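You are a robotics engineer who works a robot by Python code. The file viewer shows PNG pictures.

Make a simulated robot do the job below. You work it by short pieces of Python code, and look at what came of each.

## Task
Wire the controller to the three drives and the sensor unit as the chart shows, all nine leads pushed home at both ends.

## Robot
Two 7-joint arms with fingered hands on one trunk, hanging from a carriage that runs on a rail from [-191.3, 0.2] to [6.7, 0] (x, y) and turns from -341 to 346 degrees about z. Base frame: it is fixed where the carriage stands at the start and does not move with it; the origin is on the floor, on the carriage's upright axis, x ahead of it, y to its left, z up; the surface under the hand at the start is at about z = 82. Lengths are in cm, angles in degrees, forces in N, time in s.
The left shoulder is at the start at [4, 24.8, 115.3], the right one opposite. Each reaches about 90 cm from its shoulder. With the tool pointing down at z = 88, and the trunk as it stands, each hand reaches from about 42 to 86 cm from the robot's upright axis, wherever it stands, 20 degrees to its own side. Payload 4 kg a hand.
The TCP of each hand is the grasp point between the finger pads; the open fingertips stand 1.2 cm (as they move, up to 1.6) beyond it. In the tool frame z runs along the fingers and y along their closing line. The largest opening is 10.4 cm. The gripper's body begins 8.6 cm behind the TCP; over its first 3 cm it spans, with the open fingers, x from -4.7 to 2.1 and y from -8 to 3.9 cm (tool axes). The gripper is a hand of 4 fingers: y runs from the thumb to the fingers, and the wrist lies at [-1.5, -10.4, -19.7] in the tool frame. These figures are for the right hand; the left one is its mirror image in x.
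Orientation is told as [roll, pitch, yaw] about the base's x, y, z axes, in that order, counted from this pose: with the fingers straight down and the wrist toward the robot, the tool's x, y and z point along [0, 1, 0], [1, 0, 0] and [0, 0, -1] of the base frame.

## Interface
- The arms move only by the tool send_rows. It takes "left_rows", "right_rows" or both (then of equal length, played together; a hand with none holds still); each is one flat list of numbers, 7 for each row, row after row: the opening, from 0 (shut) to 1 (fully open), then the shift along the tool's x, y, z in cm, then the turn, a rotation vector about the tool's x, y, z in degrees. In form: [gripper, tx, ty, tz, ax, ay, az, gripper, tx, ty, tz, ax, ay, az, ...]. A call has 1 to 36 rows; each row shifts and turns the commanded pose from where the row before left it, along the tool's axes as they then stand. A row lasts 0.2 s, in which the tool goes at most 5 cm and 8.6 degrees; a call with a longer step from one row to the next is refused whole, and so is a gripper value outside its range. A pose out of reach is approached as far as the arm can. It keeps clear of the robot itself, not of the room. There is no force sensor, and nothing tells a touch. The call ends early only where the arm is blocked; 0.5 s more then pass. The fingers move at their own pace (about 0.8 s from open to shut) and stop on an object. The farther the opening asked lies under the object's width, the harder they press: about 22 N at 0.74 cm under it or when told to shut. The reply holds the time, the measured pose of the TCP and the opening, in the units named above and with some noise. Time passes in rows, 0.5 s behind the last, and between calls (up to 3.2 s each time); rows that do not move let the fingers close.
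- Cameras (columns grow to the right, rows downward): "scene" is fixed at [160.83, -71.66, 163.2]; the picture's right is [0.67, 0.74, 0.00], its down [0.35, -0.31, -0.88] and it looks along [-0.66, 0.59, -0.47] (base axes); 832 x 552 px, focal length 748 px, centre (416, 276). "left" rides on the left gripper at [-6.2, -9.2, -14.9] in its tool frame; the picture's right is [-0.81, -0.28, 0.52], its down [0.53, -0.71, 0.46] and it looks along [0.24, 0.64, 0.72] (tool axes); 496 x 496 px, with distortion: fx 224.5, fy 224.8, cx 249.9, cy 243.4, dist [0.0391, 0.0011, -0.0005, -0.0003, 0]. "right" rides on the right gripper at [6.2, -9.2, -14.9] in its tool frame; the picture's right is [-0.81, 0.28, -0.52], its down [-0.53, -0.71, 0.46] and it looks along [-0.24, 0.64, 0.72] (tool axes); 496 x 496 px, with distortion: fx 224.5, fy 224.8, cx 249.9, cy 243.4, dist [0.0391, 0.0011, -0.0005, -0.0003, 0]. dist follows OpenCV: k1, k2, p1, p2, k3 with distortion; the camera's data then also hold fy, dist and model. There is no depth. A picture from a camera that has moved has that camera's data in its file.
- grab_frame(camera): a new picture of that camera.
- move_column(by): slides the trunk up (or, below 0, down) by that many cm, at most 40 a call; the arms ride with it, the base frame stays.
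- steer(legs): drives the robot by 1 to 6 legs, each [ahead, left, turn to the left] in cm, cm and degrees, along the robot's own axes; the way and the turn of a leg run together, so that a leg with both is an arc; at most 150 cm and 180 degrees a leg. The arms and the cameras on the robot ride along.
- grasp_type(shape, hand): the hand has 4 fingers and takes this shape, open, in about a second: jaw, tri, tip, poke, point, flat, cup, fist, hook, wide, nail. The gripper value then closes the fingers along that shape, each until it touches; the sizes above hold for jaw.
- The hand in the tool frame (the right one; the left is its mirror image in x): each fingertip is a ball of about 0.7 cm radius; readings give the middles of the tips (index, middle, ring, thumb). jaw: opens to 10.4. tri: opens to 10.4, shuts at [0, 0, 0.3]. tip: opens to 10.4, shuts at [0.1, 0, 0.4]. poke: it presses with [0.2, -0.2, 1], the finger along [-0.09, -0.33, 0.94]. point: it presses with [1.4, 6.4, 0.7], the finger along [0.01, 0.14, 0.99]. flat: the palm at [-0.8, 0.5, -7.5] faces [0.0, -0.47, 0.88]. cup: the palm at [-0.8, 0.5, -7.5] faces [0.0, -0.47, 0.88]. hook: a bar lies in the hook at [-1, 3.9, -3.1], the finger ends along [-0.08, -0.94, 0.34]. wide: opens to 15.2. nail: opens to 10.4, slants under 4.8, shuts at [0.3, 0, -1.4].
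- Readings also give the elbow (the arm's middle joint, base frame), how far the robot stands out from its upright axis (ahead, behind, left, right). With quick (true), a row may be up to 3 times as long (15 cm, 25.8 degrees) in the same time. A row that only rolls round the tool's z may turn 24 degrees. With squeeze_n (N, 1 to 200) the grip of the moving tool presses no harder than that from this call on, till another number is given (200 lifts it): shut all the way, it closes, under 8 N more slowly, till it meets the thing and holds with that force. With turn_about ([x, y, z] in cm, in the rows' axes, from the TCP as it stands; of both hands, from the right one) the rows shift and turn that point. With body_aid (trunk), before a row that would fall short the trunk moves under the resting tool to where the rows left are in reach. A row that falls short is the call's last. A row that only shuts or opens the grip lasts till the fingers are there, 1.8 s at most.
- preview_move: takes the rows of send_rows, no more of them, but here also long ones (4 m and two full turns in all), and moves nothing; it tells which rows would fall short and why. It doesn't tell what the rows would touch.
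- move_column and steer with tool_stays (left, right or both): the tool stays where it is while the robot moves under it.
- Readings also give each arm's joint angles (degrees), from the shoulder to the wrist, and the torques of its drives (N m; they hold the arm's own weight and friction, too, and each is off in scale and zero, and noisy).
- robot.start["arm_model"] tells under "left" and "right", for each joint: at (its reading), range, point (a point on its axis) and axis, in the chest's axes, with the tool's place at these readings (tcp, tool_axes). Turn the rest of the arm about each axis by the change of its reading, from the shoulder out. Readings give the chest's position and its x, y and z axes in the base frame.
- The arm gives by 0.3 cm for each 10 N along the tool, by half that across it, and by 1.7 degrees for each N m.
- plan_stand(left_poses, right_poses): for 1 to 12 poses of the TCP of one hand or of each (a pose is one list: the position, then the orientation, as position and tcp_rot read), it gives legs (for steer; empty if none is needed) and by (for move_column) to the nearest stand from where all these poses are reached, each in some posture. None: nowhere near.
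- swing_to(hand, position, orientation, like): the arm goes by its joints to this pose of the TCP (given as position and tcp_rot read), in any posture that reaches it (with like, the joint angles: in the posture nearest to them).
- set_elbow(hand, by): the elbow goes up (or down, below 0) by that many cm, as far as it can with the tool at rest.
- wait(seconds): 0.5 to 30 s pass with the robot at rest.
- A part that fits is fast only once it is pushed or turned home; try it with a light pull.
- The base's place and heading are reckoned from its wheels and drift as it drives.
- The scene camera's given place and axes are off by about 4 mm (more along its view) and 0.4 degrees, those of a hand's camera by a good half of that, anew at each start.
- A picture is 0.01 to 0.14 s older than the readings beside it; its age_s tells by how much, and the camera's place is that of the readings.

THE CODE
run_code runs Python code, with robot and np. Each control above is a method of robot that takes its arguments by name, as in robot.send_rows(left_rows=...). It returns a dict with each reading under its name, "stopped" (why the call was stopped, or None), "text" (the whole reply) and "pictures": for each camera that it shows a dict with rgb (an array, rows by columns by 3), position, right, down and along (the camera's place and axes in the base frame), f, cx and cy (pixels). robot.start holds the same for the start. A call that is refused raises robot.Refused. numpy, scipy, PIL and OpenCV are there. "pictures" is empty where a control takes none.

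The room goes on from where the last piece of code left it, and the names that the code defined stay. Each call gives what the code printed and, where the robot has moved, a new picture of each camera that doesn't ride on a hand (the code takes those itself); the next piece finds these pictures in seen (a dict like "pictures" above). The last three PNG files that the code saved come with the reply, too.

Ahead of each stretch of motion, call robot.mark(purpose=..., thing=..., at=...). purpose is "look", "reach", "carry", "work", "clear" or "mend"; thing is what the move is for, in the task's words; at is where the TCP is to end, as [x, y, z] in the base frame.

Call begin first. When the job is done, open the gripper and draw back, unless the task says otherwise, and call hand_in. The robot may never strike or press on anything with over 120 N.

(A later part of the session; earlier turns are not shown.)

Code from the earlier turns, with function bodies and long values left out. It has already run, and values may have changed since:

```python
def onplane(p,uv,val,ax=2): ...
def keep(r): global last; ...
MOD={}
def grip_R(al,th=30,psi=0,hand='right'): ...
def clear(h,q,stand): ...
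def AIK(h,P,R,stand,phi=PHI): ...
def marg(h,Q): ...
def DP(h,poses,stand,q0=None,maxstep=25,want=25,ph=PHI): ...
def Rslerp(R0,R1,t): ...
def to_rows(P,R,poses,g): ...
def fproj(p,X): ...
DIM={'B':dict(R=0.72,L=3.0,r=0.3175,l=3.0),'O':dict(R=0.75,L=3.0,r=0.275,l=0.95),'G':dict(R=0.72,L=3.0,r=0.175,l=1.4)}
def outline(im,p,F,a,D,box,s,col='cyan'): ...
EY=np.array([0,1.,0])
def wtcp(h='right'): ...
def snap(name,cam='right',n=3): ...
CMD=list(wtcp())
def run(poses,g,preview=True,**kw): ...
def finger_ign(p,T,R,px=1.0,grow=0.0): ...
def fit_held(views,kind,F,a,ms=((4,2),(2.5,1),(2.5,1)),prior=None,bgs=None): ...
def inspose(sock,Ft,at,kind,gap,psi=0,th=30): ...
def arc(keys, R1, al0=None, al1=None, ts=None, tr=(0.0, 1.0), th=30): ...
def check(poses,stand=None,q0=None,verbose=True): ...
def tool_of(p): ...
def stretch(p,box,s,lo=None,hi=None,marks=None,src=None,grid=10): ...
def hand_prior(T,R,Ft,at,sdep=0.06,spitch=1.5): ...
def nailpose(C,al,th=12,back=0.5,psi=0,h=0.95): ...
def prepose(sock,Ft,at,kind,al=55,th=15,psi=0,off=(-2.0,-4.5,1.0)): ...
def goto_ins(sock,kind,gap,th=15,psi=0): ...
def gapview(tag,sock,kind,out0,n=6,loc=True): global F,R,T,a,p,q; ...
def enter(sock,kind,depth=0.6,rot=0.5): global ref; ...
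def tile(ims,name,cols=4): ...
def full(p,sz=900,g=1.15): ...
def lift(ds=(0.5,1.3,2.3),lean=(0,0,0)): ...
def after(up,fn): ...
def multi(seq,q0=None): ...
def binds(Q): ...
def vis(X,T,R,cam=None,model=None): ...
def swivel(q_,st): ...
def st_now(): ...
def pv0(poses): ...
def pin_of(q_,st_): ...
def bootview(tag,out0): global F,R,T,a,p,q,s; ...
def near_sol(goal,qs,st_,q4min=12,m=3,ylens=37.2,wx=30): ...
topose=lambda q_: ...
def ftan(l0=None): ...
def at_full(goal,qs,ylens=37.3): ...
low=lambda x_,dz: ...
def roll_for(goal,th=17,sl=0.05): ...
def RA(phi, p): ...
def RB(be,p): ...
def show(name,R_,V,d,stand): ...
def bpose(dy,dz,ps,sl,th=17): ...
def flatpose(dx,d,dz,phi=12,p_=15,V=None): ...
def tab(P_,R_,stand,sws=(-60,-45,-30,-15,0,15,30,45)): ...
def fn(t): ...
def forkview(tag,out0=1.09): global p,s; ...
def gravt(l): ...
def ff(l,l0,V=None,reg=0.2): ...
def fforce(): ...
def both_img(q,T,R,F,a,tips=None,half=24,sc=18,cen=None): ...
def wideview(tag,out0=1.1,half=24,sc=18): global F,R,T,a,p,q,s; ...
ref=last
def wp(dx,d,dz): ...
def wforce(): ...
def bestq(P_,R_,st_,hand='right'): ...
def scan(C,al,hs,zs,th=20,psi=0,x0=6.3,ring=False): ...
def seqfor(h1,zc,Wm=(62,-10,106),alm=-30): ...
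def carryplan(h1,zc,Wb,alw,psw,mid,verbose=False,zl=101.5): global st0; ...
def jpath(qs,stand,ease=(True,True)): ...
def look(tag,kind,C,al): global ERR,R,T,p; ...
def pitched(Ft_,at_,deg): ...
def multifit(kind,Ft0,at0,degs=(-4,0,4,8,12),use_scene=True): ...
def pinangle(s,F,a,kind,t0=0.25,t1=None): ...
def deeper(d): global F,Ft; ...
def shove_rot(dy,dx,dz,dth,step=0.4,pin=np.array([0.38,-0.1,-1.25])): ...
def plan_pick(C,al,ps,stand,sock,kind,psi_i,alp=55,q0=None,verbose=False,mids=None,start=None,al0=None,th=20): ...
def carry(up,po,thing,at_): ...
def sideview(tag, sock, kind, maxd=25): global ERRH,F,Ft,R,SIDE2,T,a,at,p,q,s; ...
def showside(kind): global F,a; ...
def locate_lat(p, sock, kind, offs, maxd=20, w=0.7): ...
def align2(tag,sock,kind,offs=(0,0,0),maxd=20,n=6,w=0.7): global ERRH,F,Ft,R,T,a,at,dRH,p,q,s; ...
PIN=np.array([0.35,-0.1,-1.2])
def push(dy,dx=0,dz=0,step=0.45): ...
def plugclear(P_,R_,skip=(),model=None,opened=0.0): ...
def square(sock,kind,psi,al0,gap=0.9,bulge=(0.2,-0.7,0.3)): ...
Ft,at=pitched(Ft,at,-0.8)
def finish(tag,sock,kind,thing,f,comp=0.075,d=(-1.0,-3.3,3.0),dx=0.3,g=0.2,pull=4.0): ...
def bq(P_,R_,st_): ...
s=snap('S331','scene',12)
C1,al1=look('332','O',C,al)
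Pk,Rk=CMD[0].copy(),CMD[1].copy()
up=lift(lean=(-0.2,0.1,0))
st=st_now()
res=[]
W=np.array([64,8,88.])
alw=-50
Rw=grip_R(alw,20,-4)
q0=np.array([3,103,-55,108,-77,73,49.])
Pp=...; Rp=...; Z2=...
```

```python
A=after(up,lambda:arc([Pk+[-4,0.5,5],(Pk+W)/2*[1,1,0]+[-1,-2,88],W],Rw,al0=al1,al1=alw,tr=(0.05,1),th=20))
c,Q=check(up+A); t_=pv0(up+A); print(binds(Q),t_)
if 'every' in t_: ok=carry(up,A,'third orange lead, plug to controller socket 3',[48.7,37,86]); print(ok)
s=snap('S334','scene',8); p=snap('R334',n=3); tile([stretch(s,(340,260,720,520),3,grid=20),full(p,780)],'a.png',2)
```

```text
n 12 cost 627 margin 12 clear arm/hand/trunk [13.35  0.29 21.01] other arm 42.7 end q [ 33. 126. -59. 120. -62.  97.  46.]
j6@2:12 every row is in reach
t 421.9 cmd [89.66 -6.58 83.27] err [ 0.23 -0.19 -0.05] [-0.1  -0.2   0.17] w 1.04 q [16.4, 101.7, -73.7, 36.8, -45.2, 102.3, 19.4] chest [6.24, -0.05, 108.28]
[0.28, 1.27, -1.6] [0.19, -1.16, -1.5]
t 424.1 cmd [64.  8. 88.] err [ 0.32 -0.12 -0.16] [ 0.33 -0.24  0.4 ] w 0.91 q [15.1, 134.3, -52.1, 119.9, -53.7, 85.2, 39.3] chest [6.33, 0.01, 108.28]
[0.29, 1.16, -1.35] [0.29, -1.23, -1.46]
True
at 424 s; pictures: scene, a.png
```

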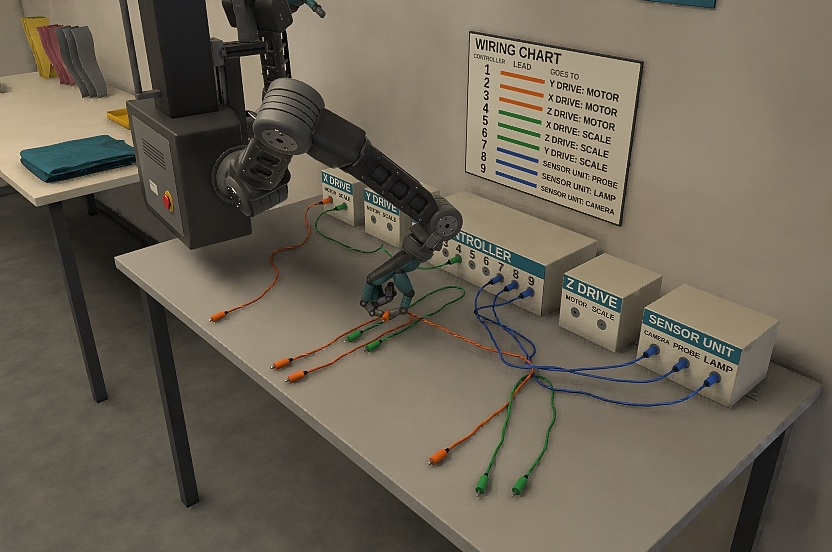

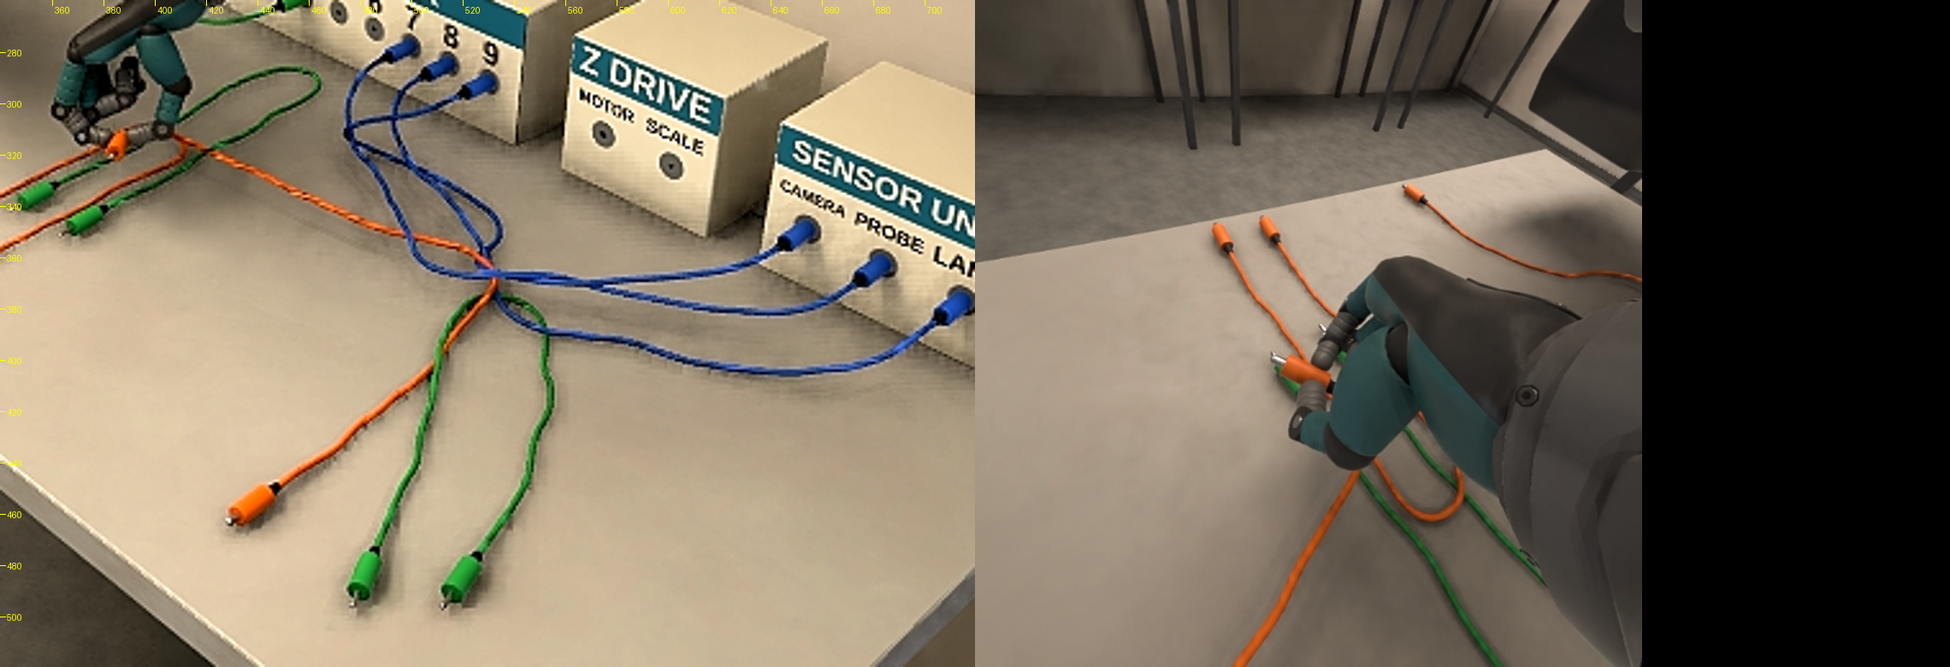

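```python
r=keep(robot.move_column(by=25.7,tool_stays='right')); print(r['time'],r['stopped'],r['chest position'],wtcp()[0]-CMD[0],r['right_joint angles'],r['right_fingertips'][0],r['right_fingertips'][3])
CMD[:]=wtcp(); st=st_now()
for psp,mid,tr in ((3,(56,24,90),(0,1)),(3,(53,20,89),(0.15,1)),(3,(58,25,89),(0.1,1))):
    Pp,Rp=prepose('3',Ft,at,'O',al=55,th=20,psi=psp,off=(-0.8,-3.8,2.0))
    B=arc([np.array(mid,float),Pp],Rp,al0=alw,al1=55,tr=tr,th=20)
    Pi,Ri=inspose('3',Ft,at,'O',0.8,10,20); I=[(Pp+(Pi-Pp)*t,Rslerp(Rp,Ri,t)) for t in (0.25,0.5,0.75,1)]+[(Pi+EY*3,Ri)]
    c,Q=check(B+I); print(binds(Q),pv0(B+I),min(plugclear(*x_) for x_ in B))
```

```text
428.5 None [6.33, -0.14, 133.86] [ 0.21 -0.27 -0.11] [0.0, 96.3, -53.3, 100.8, -77.3, 71.8, 50.0] [0.29, 1.16, -1.35] [0.29, -1.23, -1.46]
n 19 cost 1740 margin 4 clear arm/hand/trunk [ 5.7   0.23 21.01] other arm 42.6 end q [  72.   54. -125.  111. -157.   92.   -6.]
j5@17:4 every row is in reach (4.85, '4', 3)
n 21 cost 2639 margin 4 clear arm/hand/trunk [ 5.7   0.23 21.01] other arm 42.6 end q [  72.   54. -125.  111. -157.   92.   -6.]
j5@19:4 every row is in reach (5.07, '4', 1)
n 20 cost 2199 margin 4 clear arm/hand/trunk [ 5.7   0.23 21.01] other arm 42.6 end q [  72.   54. -125.  111. -157.   92.   -6.]
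j5@18:4 every row is in reach (3.16, '4', 3)
at 429 s; pictures: scene
```

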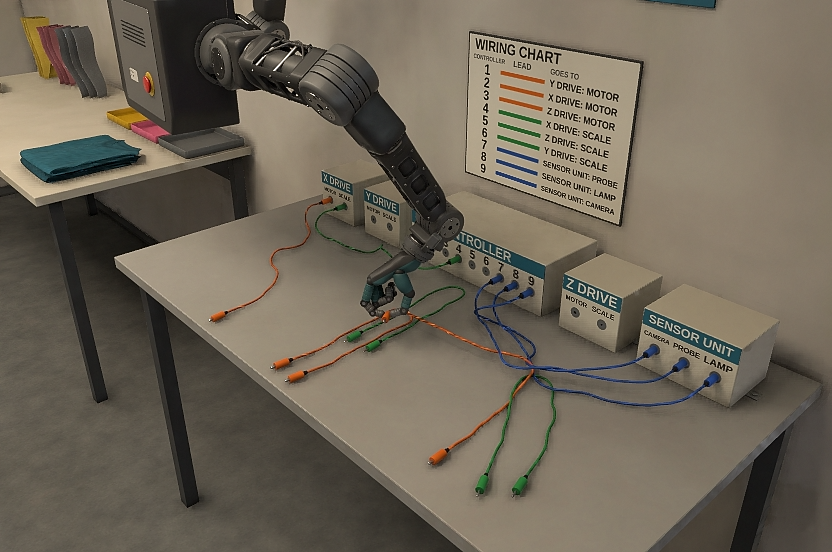

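```python
print(Q.round().astype(int))
for nm,(P_,R_) in (('pre',(Pp,Rp)),('ins',(Pi,Ri))):
    Q_=AIK('right',P_,R_,st); Q_=Q_[(Q_[:,5]>0)&(marg('right',Q_)>0)&(Q_[:,2]<20)]
    print(nm)
    for q_ in Q_: print('  ',q_.round().astype(int),'m %.0f'%marg('right',q_[None])[0],'sw %.0f'%swivel(q_,st)[0],np.round(clear('right',q_,st),1))
```

```text
[[ -16   96  -35  100  -76   73   51]
 [ -28   88  -15   99  -85   84   51]
 [  -4   84  -34  100  -93   91   49]
 [  16   82  -53  100  -97   94   46]
 [  28   79  -63  101 -101   97   43]
 [  34   76  -69  102 -105   99   40]
 [  37   74  -72  103 -109  102   36]
 [  52   72  -89  104 -110  100   34]
 [  64   69 -103  106 -112   99   32]
 [  72   65 -113  107 -113   97   30]
 [  78   61 -121  109 -114   96   29]
 [  82   56 -127  110 -116   94   28]
 [  79   54 -125  111 -121   96   25]
 [  77   52 -124  112 -125   98   23]
 [  76   51 -123  113 -127   99   21]
 [  74   51 -124  114 -135   99   15]
 [  73   53 -125  114 -143   98    9]
 [  72   54 -126  115 -151   96    3]
 [  71   56 -127  115 -160   93   -4]
 [  72   54 -125  111 -157   92   -6]]
pre
   [  93   38 -146  113 -115   85   29] m 1 sw 37 [ 6.6  3.6 19.8]
   [  90   42 -141  113 -118   88   28] m 6 sw 32 [ 6.6  3.6 20.2]
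   [  86   45 -136  113 -121   92   26] m 11 sw 27 [ 6.6  3.6 20.6]
   [  81   48 -130  113 -124   95   24] m 17 sw 22 [ 6.6  3.6 20.8]
   [  76   50 -123  113 -127   99   21] m 16 sw 17 [ 6.6  3.6 21. ]
   [  70   53 -116  113 -131  102   19] m 13 sw 12 [ 6.6  3.6 21.1]
   [  63   54 -108  113 -134  105   16] m 10 sw 7 [ 6.6  3.6 21.1]
   [  56   55  -99  113 -138  107   13] m 8 sw 2 [ 6.6  3.6 21. ]
   [  48   56  -91  113 -142  110   10] m 5 sw -3 [ 6.6  3.6 20.7]
   [  41   55  -82  113 -146  112    6] m 3 sw -8 [ 6.6  3.6 20.4]
   [  33   54  -73  113 -151  114    2] m 1 sw -13 [ 6.6  3.6 20. ]
   [ -9  15 -14 113 149 114 -50] m 1 sw -73 [6.6 3.6 9.5]
   [-10  11 -11 113 144 111 -53] m 4 sw -78 [6.6 3.6 8.3]
   [-11   7  -9 113 140 109 -57] m 6 sw -83 [6.6 3.6 7.1]
   [-11   3  -6 113 136 106 -60] m 9 sw -88 [6.6 3.6 6. ]
   [-12  -2  -3 113 133 103 -63] m 12 sw -93 [6.6 3.6 4.9]
   [-12  -6  -1 113 129 100 -65] m 15 sw -98 [6.6 3.6 3.8]
   [-12 -10   2 113 126  97 -68] m 13 sw -103 [6.6 3.6 2.9]
   [-12 -15   4 113 122  94 -70] m 8 sw -108 [6.6 3.6 2.2]
   [-11 -19   7 113 119  90 -72] m 4 sw -113 [6.6 3.6 1.6]
ins
   [  86   47 -146  115 -151   88    7] m 1 sw 36 [ 8.1  3.2 20.9]
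   [  82   50 -141  115 -154   90    4] m 6 sw 31 [ 8.1  3.2 21.2]
   [  77   53 -134  115 -157   92    0] m 7 sw 26 [ 8.1  3.2 21.5]
   [  71   56 -127  115 -160   93   -4] m 4 sw 21 [ 8.1  3.2 21.4]
   [  64   59 -119  115 -163   94   -7] m 1 sw 16 [ 8.1  3.2 21.3]
   [ -7  46 -34 115 163  95 -48] m 1 sw -34 [ 8.1  3.2 18. ]
   [-11  42 -29 115 160  93 -52] m 4 sw -39 [ 8.1  3.2 17.1]
   [-13  39 -25 115 157  92 -55] m 7 sw -44 [ 8.1  3.2 16. ]
   [-15  35 -21 115 154  90 -59] m 10 sw -49 [ 8.1  3.2 14.9]
   [-17  30 -18 115 151  88 -63] m 13 sw -54 [ 8.1  3.2 13.8]
   [-18  26 -15 115 149  86 -66] m 15 sw -59 [ 8.1  3.2 12.5]
   [-19  22 -12 115 146  84 -70] m 18 sw -64 [ 8.1  3.2 11.3]
   [-20  18  -9 115 143  82 -73] m 21 sw -69 [ 8.1  3.2 10. ]
   [-21  13  -6 115 141  79 -76] m 23 sw -74 [8.1 3.2 8.7]
   [-21   9  -4 115 139  77 -79] m 25 sw -79 [8.1 3.2 7.4]
   [-21   5  -1 115 137  74 -83] m 27 sw -84 [8.1 3.2 6.1]
   [-21   0   1 115 135  71 -86] m 23 sw -89 [8.1 3.2 4.9]
   [-21  -4   4 115 133  68 -89] m 19 sw -94 [8.1 3.2 3.8]
   [-21  -8   6 115 131  65 -92] m 15 sw -99 [8.1 3.2 2.8]
   [-20 -13   9 115 129  62 -95] m 10 sw -104 [8.1 3.2 1.9]
   [-20 -17  11 115 128  59 -97] m 6 sw -109 [8.1 3.2 1.3]
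   [ -19  -21   14  115  127   56 -100] m 2 sw -114 [8.1 3.2 0.9]
at 429 s; pictures: none, as the robot has not moved
```

```python
def bo(P_,R_,st_):
    Q=AIK('right',P_,R_,st_)
    if len(Q)==0: return '   --  '
    Q=Q[(Q[:,2]<0)&(Q[:,5]>0)&(Q[:,4]<60)]
    if len(Q)==0: return '   --  '
    lo_,hi_=MOD['right']['rng'].T; m=np.minimum(Q-lo_,hi_-Q); m[:,3]=np.minimum(Q[:,3]-10,hi_[3]-Q[:,3]); i=m.min(1).argmax(); return '%3.0f(j%d)'%(m[i].min(),m[i].argmin()+1)
hs=(40,55,65,75,83.5)
for ps in (2,6,10):
    Pi,Ri=inspose('3',Ft,at,'O',0.3,ps,20); Ph,Rh=inspose('3',Ft,at,'O',-0.95,ps,20); print('psi',ps,plugclear(Ph,Rh),plugclear(Ph,Rh,opened=0.4),hs)
    for z_ in (122,126,130,134): print(z_,' '.join(bo(Pi,Ri,(6.35,h,z_)) for h in hs))
```

```text
psi 2 (0.44, '4', 1) (0.1, '4', 1) (40, 55, 65, 75, 83.5)
122  26(j3)  24(j5)  22(j3)  17(j3)  11(j4)
126  24(j5)  20(j5)  18(j5)  15(j5)  11(j5)
130  20(j3)  19(j5)  17(j5)  14(j5)  10(j5)
134  19(j5)  16(j3)  14(j3)  11(j3)   9(j3)
psi 6 (0.59, '4', 1) (0.28, '4', 1) (40, 55, 65, 75, 83.5)
122  24(j5)  21(j5)  20(j5)  17(j5)  12(j4)
126  22(j3)  20(j5)  18(j3)  14(j3)  10(j3)
130  20(j5)  16(j5)  14(j5)  12(j5)   9(j5)
134  16(j3)  16(j5)  14(j5)  12(j5)   9(j5)
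psi 10 (0.75, '4', 1) (0.48, '4', 1) (40, 55, 65, 75, 83.5)
122  23(j3)  21(j5)  18(j3)  15(j5)  11(j5)
126  20(j5)  17(j5)  16(j5)  14(j5)  11(j5)
130  17(j3)  17(j5)  15(j3)  12(j3)   9(j3)
134  16(j5)  13(j5)  12(j5)  10(j5)   8(j5)
at 429 s; pictures: none, as the robot has not moved
```

```python
Pp,Rp=prepose('3',Ft,at,'O',al=55,th=20,psi=2,off=(-0.8,-3.8,2.0))
B=arc([np.array([55,23,90.]),Pp],Rp,al0=alw,al1=55,tr=(0,1),th=20)
c,Q=check(B); t_=pv0(B); print(binds(Q),t_,min(plugclear(*x_) for x_ in B),'vis',vis(Pp+Rp@(Ft+at*0.5),Pp,Rp))
if 'every' in t_:
    r=run(B,0); print(last['right_fingertips'][0],last['right_fingertips'][3]); sideview('335','3','O')
```

```text
n 14 cost 1459 margin 11 clear arm/hand/trunk [ 6.89  3.67 21.12] other arm 42.6 end q [  76.   51. -124.  113. -127.   98.   21.]
j6@6:11 every row is in reach (5.05, '4', 1) vis 1.4287019324423964
t 431.9 cmd [46.23 32.86 87.77] err [-0.01  0.18 -0.05] [0.09 0.06 0.13] w 0.93 q [49.1, 55.8, -91.4, 112.7, -141.6, 108.8, 9.8] chest [6.34, 0.01, 133.86]
[0.34, 1.08, -1.54] [0.25, -1.27, -1.52]
no socket in view
was [ 1.99  0.15 -0.29] [ 0.94 -0.    0.34] hand only [ 1.92 -0.05 -0.31] [0.93 0.11 0.34]
   -5 [ 2.03 -0.07 -0.32] [0.98 0.01 0.2 ] 5.089 [431.4 246.4]
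   0 [ 2.   -0.08 -0.34] [0.97 0.05 0.25] 5.165 [431.3 246.5]
   5 [ 1.98 -0.05 -0.29] [0.97 0.04 0.25] 5.218 [431.3 246.8]
   10 [ 2.03 -0.07 -0.31] [0.98 0.01 0.2 ] 5.104 [431.5 246.4]
T-CMD [0.04 0.15 0.12] took 0
at 433 s; pictures: scene, a.png
```

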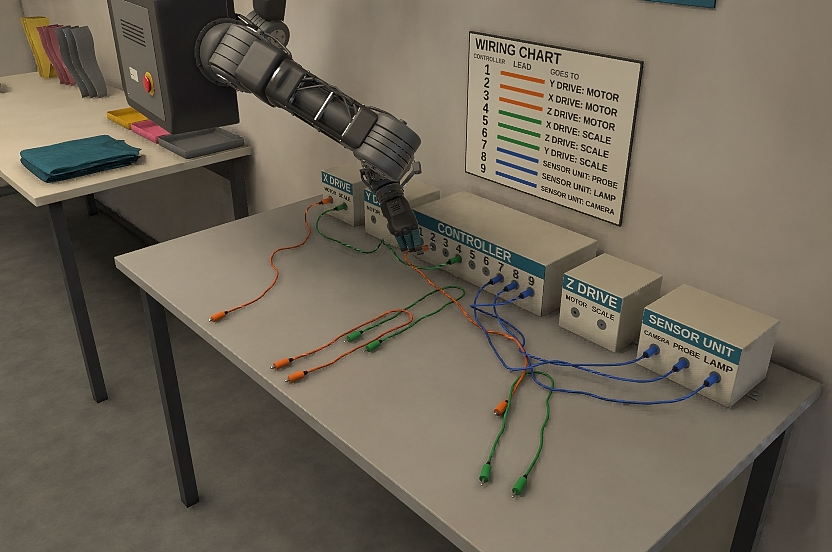

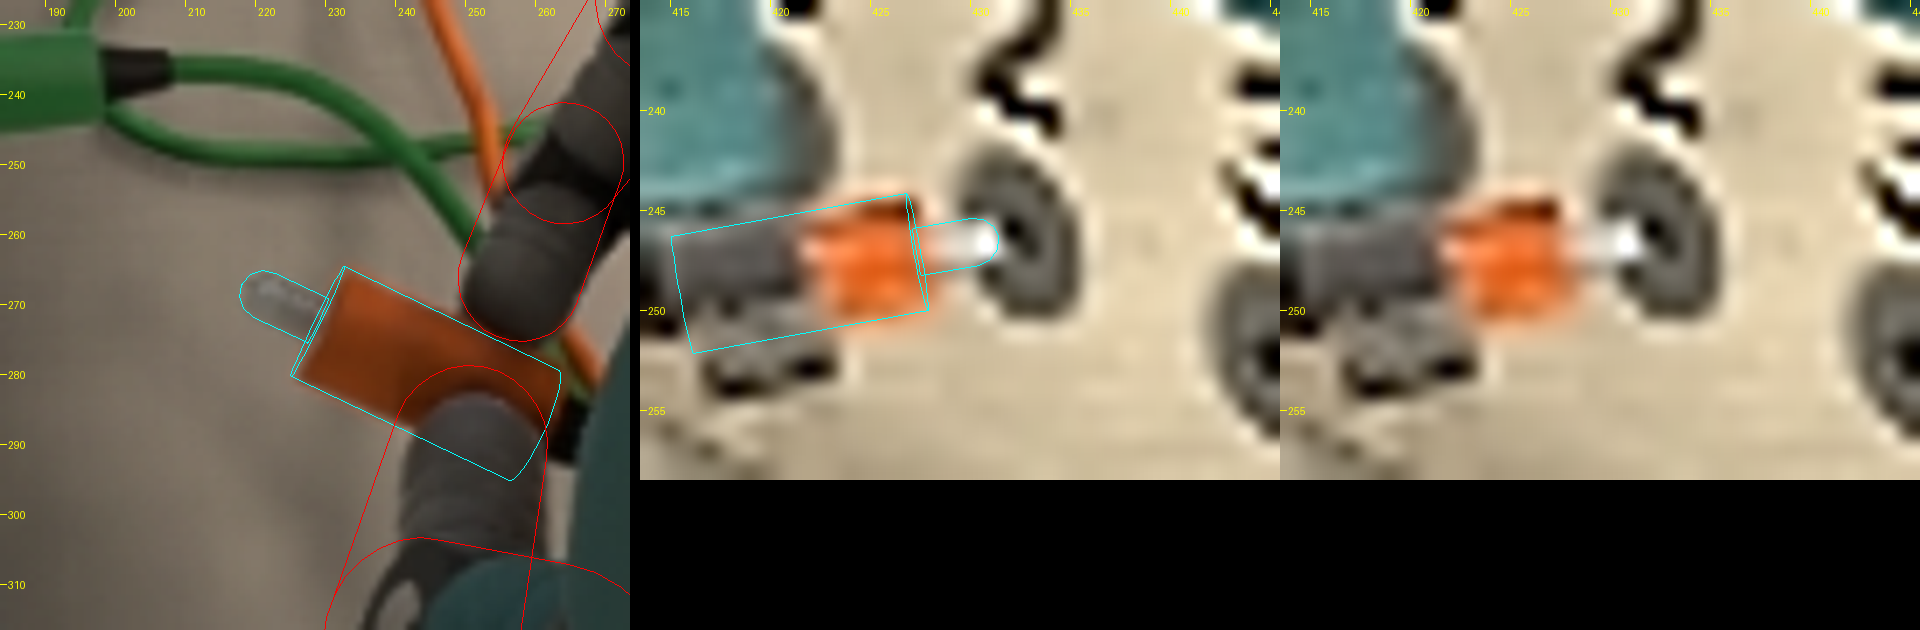

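```python
p=snap('R336',n=10); s=snap('S336','scene',24); q=p; T,R=tool_of(p)
fi=finger_ign(q,T,R,1.0,-0.05); ims=[]
for d_ in (0,5,10):
    F1,a1=pitched(np.array([1.92,-0.05,-0.31]),np.array([0.93,0.11,0.34])/np.linalg.norm([0.93,0.11,0.34]),d_)
    F,a,e=fit_held([(q,fi)],'O',T+R@F1,R@a1,ms=((3,1),(3,1)),prior=hand_prior(T,R,F1,a1,0.05,1.0)); print(d_,R.T@(F-T),R.T@a,e,fproj(s,F+a*0.95)[0].round(1),fproj(s,F)[0].round(1))
    box=(212,255,272,300); im=stretch(q,box,10); outline(im,q,F,a,DIM['O'],box,10); ims.append(im)
ims.append(stretch(q,box,10)); tile(ims,'a.png',2)
```

```text
0 [ 1.96 -0.07 -0.34] [0.95 0.08 0.3 ] 5.313294577048034 [431.2 246.9] [427.1 247.2]
5 [ 2.01 -0.12 -0.41] [0.97 0.05 0.25] 5.211053672133251 [431.2 246.2] [427.2 246.7]
10 [ 2.09 -0.19 -0.5 ] [0.98 0.01 0.18] 5.083319774165862 [431.4 245.3] [427.3 246.2]
at 433 s; pictures: a.png
```

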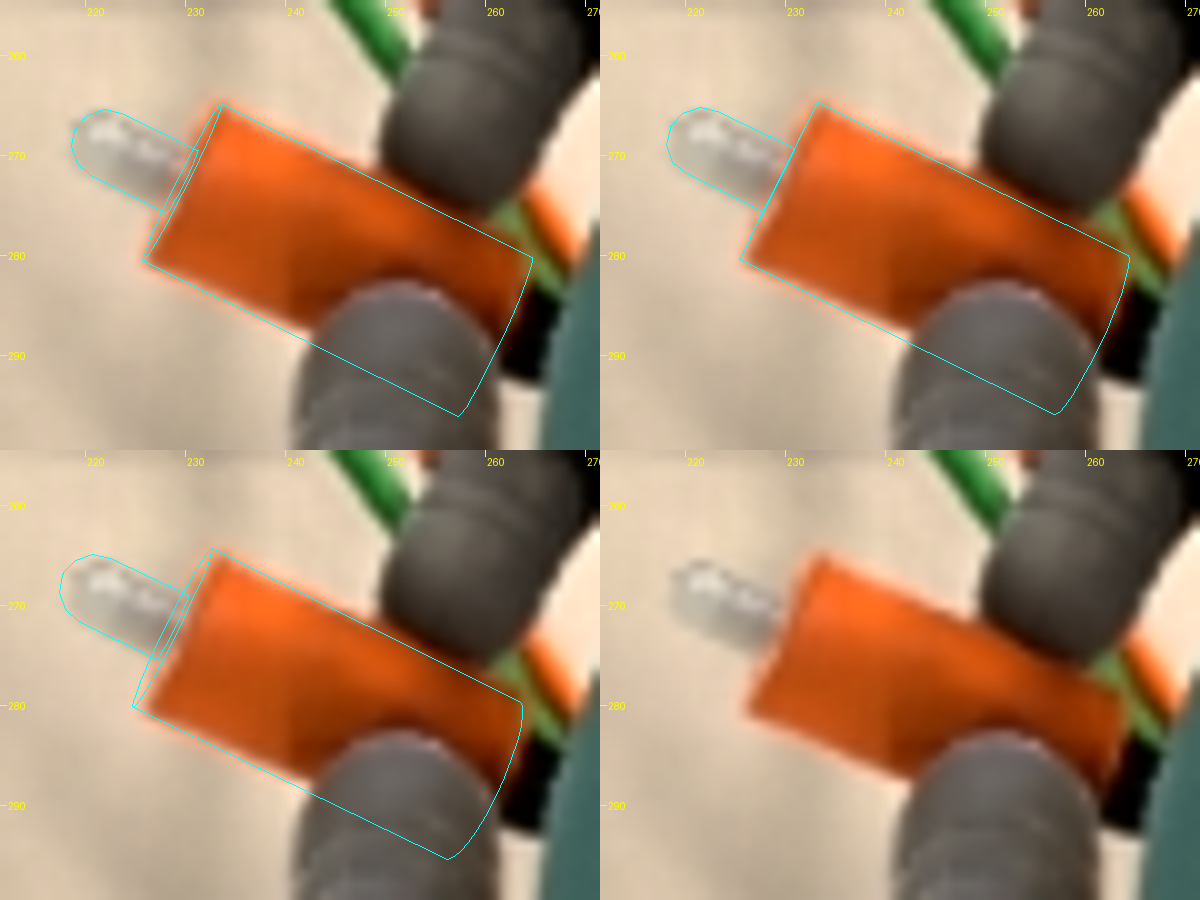

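```python
Ft=np.array([2.01,-0.08,-0.34]); at=np.array([0.97,0.02,0.245]); at/=np.linalg.norm(at)
Pi,Ri=goto_ins('3','O',0.9,th=20,psi=5); po=arc([(CMD[0]+Pi)/2+[0.2,-0.7,0.3],Pi],Ri,al0=55,al1=90,th=20)
t_=robot.preview_move(right_rows=to_rows(CMD[0],CMD[1],po+[(Pi+EY*1.5,Ri),(Pi+EY*3.2,Ri)],0))['text']; print(t_[:500]); c,Q=check(po+[(Pi+EY*3.2,Ri)]); print(Q.round())
if 'every' in t_:
    r=square('3','O',5,55)
    if r is not None: d=align2('337','3','O',w=0)
```

```text
every row is in reach
right fingertips at the last pose, as now bent (base frame): [[49.8, 38.5, 87.4], [48.2, 36.2, 91.1], [48.1, 34.4, 91.5], [47.5, 38.2, 87.1]]
n 7 cost 588 margin 10 clear arm/hand/trunk [ 5.85 -0.04 21.31] other arm 42.7 end q [  76.   56. -127.  111. -150.   86.  -12.]
[[  56.   57. -100.  114. -141.  105.    9.]
 [  63.   58. -110.  115. -142.  100.    5.]
 [  70.   58. -119.  116. -144.   95.    2.]
 [  77.   57. -129.  116. -147.   90.   -2.]
 [  77.   58. -129.  116. -151.   88.   -7.]
 [  76.   58. -129.  116. -153.   87.  -10.]
 [  76.   56. -127.  111. -150.   86.  -12.]]
n 6 cost 535 margin 10 clear arm/hand/trunk [ 7.12  3.16 21.31] other arm 42.7 end q [  76.   58. -129.  116. -153.   87.  -10.]
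tip before the face [3.4, 3.0, 2.6, 1.9, 1.2, 0.9] fingers to seated plugs [4.42, 3.3, 2.31, 1.42, 0.96, 0.77]
t 434.4 cmd [48.84 34.96 85.8 ] err [ 0.09  0.16 -0.05] [-0.08  0.13  0.02] w 0.95 q [53.0, 63.5, -101.7, 115.3, -160.4, 91.3, -20.4] chest [6.33, 0.03, 133.86]
[0.42, 1.05, -1.43] [0.25, -1.27, -1.52]
located on ['1', '2', '3', '4*', '5', '7*'] dropped ['6'] shift [-0.1   0.07  0.02  0.   -0.03  0.03] sd [0.01 0.01 0.02] res [0.1  0.35 0.08 0.59 0.16 0.14]
along the sight: reading minus located 0.06
was [ 2.01 -0.08 -0.34] [0.97 0.02 0.24]
now [ 2.07 -0.09 -0.33] [0.97 0.01 0.24] 4.2 T-CMD [-0.01  0.21  0.09]
tip-socket [-0.07 -0.77 -0.04] yaw 0.7 pitch -0.2
at 435 s; pictures: scene, a.png
```

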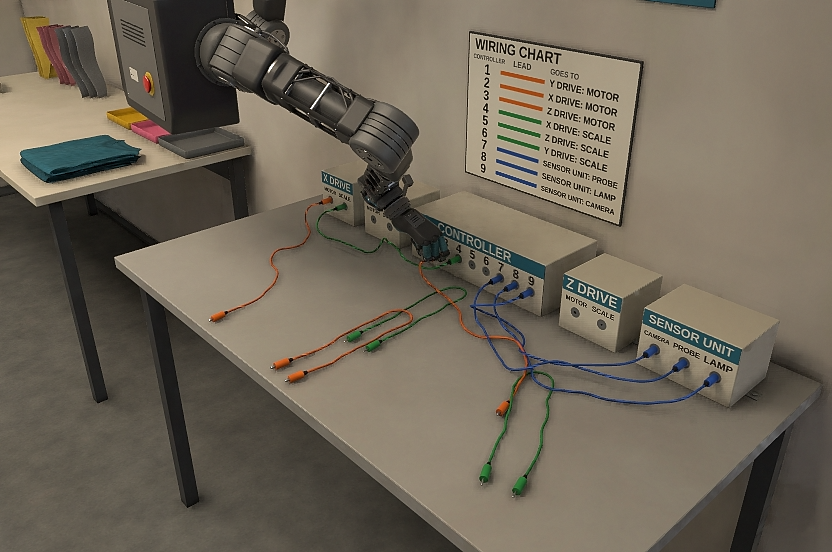

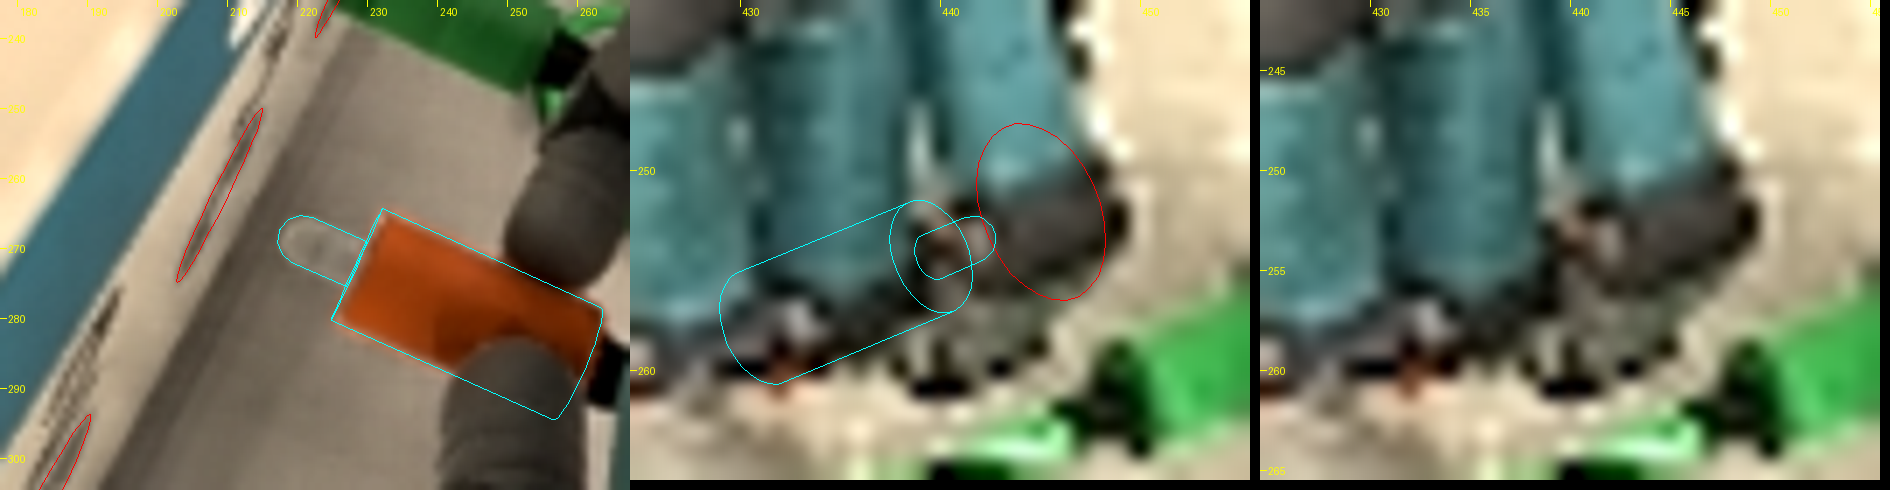

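```python
robot.mark(purpose='work',thing='third orange lead, push the plug into controller socket 3',at=[48.9,36.7,85.8])
f=enter('3','O',depth=0.5,rot=0.5); f=ff(last,ref,PIN,0.1)[0]; print(f)
x=gapview('338','3','O',0.45)
```

```text
t 436.2 cmd [48.89 36.24 85.83] err [ 0.11 -0.29 -0.1 ] [-0.48 -0.07 -0.34] w 0.88 q [53.5, 62.3, -100.9, 113.6, -159.1, 91.4, -21.2] chest [6.28, -0.11, 133.93]
F [ 1.35 -6.42  0.76] [[0.26, 1.08, -1.52], [-0.93, -0.17, -5.85], [-2.48, -0.26, -6.59], [0.25, -1.27, -1.52]]
[ 1.33 -6.53  0.99]
camera before the face 0.29 T-CMD [ 0.02 -0.01  0.04] out, yaw, pitch [ 0.75  1.84 -0.33]
at 436 s; pictures: scene, a.png
```

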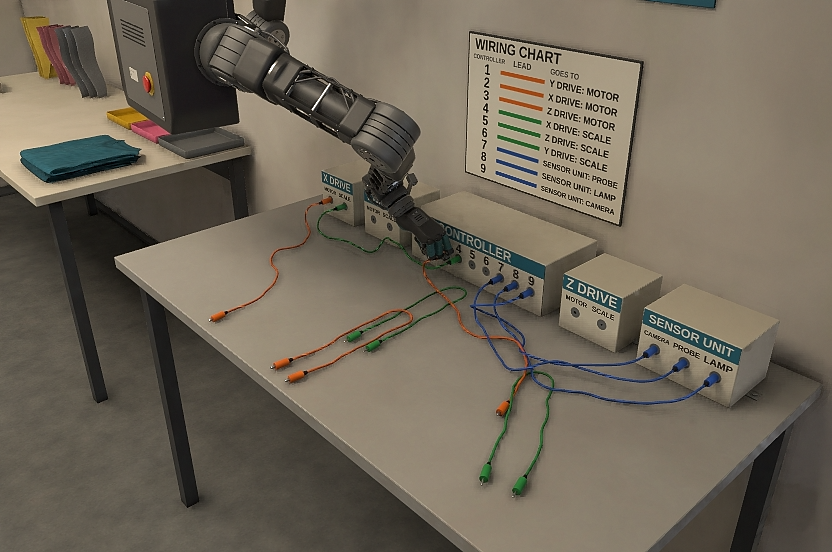

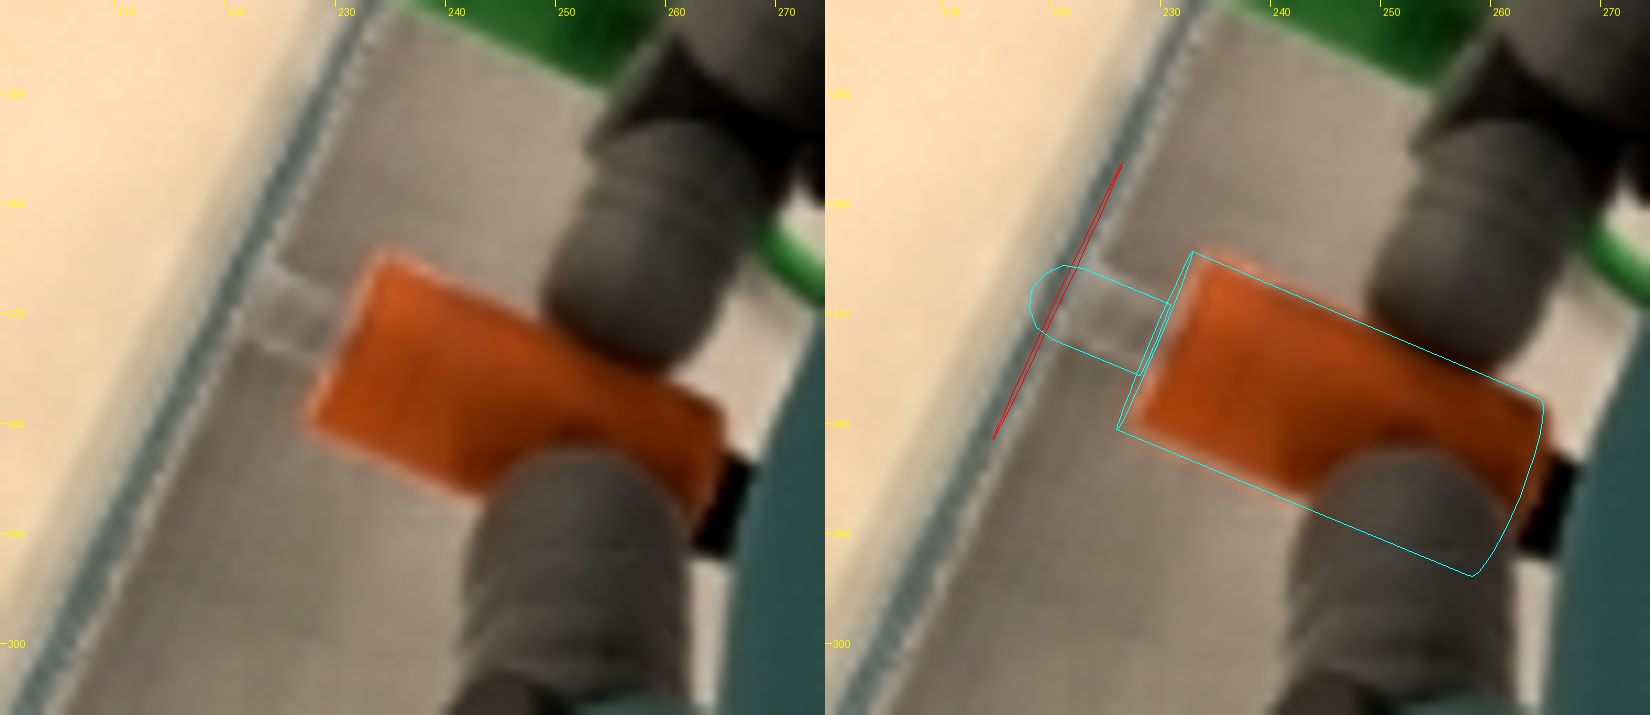

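```python
f=push(1.0,-0.08,0.03); x=gapview('339','3','O',0.3)
```

```text
t 437.5 cmd [48.81 37.24 85.86] err [ 0.13 -0.65 -0.09] [-0.58  0.03 -0.25] w 0.89 q [53.8, 61.5, -100.5, 112.5, -158.5, 91.4, -21.9] chest [6.34, -0.27, 133.95]
   F [  0.5 -12.8   3.7] tips [0.44, 1.04, -1.55] [0.01, -1.15, -1.54]
camera before the face -0.27 T-CMD [ 0.05 -0.5  -0.03] out, yaw, pitch [ 0.37 -1.05 -1.62]
at 438 s; pictures: scene, a.png
```

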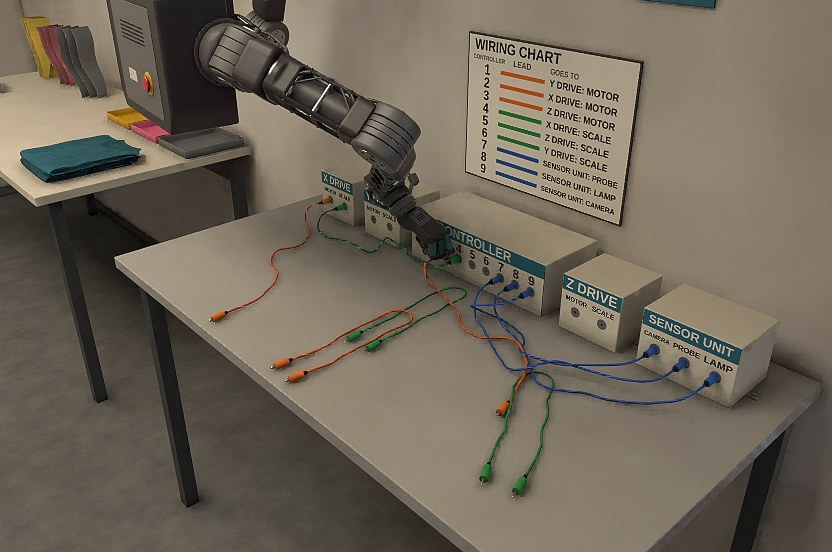

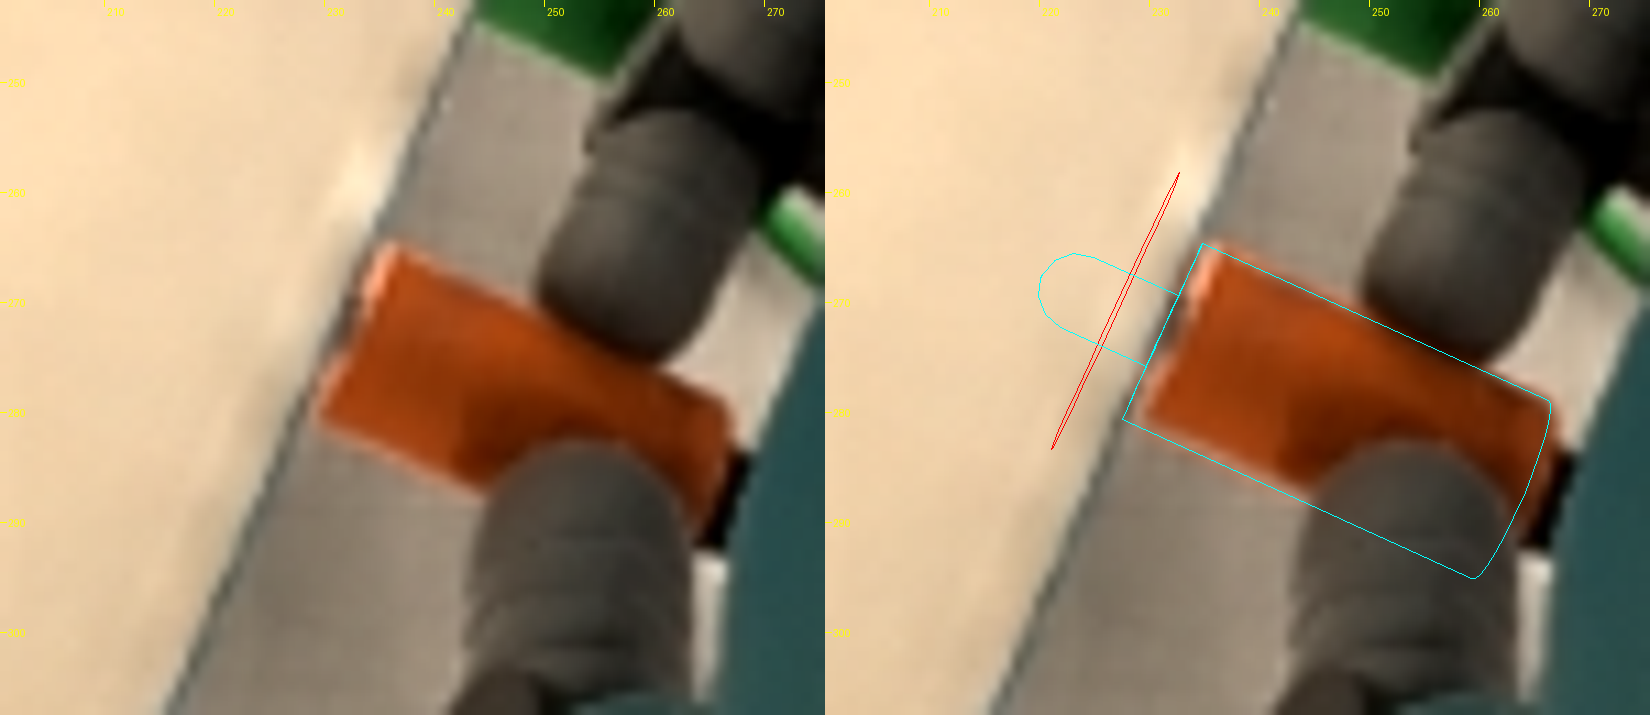

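```python
f=push(0.6,-0.05,0.08); x=gapview('340','3','O',0.1)
```

```text
t 438.3 cmd [48.76 37.84 85.94] err [ 0.19 -0.76 -0.03] [-0.58  0.03 -0.25] w 0.92 q [55.0, 60.7, -101.5, 111.7, -157.8, 91.2, -21.8] chest [6.34, -0.29, 134.15]
   F [  0.2 -14.5   5. ] tips [0.36, 0.96, -1.56] [0.15, -1.23, -1.48]
camera before the face -0.66 T-CMD [ 0.09 -0.73 -0.14] out, yaw, pitch [ 0.8  -0.75 -0.12]
at 438 s; pictures: scene, a.png
```

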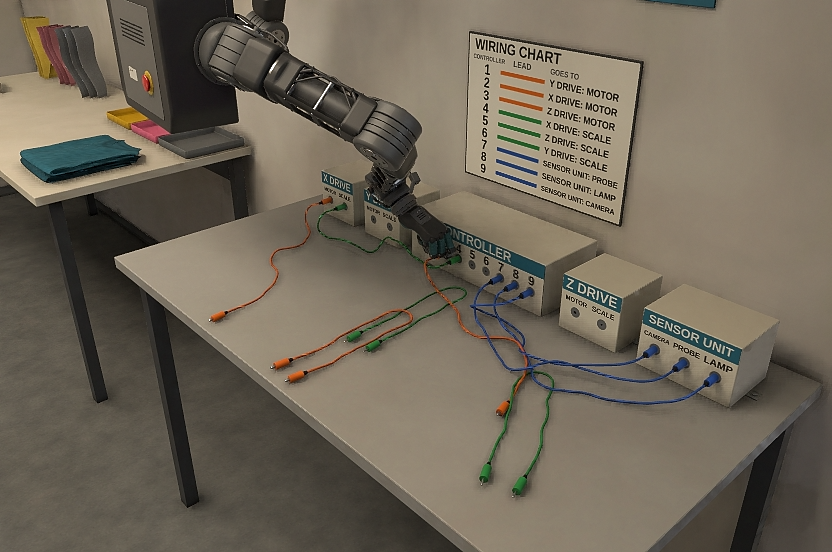

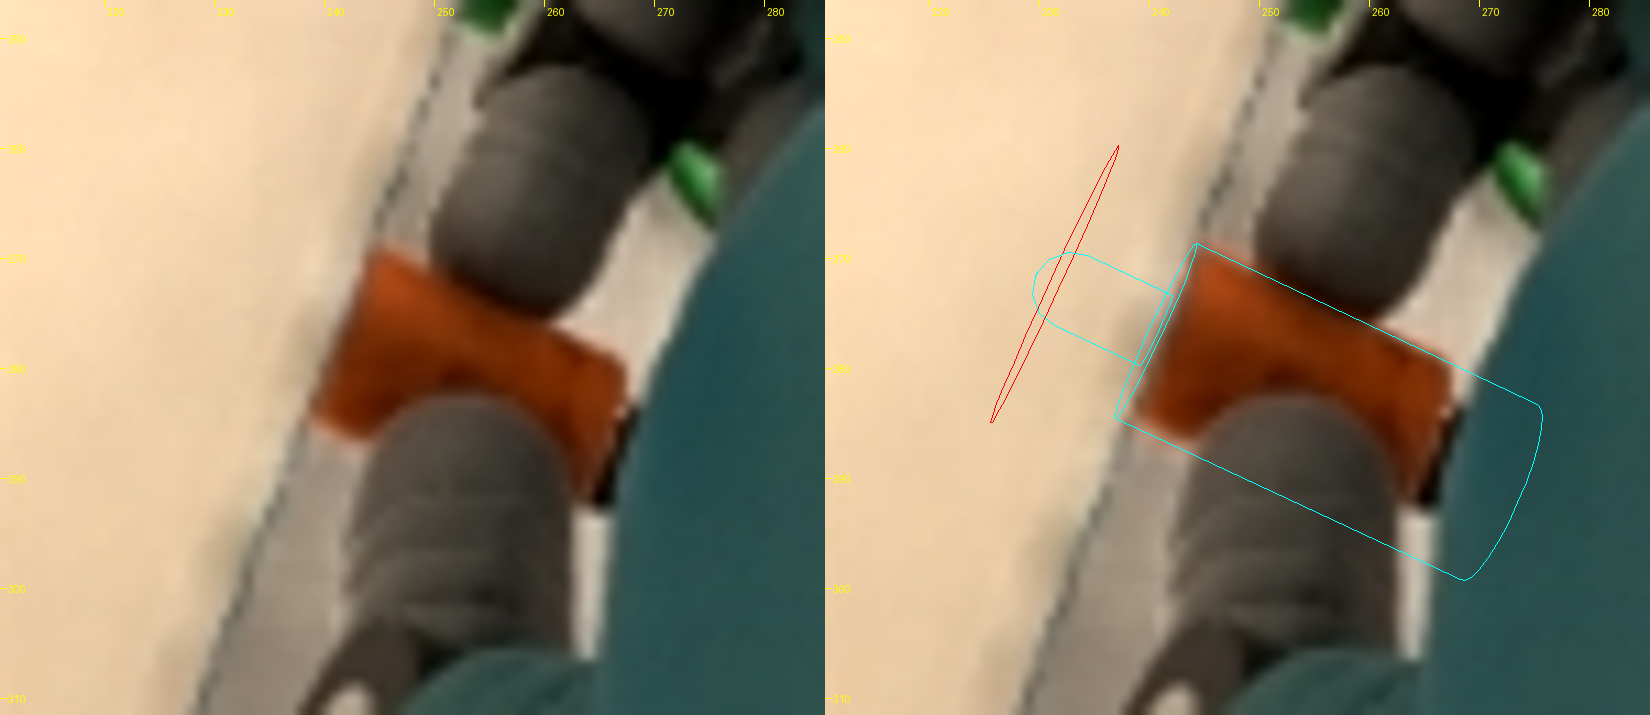

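```python
f=push(0.33,-0.03,0.05); x=gapview('341','3','O',0.0)
```

```text
t 438.7 cmd [48.73 38.17 85.99] err [ 0.22 -1.08 -0.08] [-0.78 -0.08 -0.26] w 0.93 q [55.1, 60.6, -101.4, 111.5, -157.5, 91.2, -22.0] chest [6.34, -0.34, 134.14]
   F [  0.5 -17.2   4.1] tips [0.42, 1.15, -1.58] [0.15, -1.23, -1.48]
camera before the face -0.77 T-CMD [ 0.08 -1.03 -0.22] out, yaw, pitch [ 0.86 -1.97  0.32]
at 439 s; pictures: scene, a.png
```

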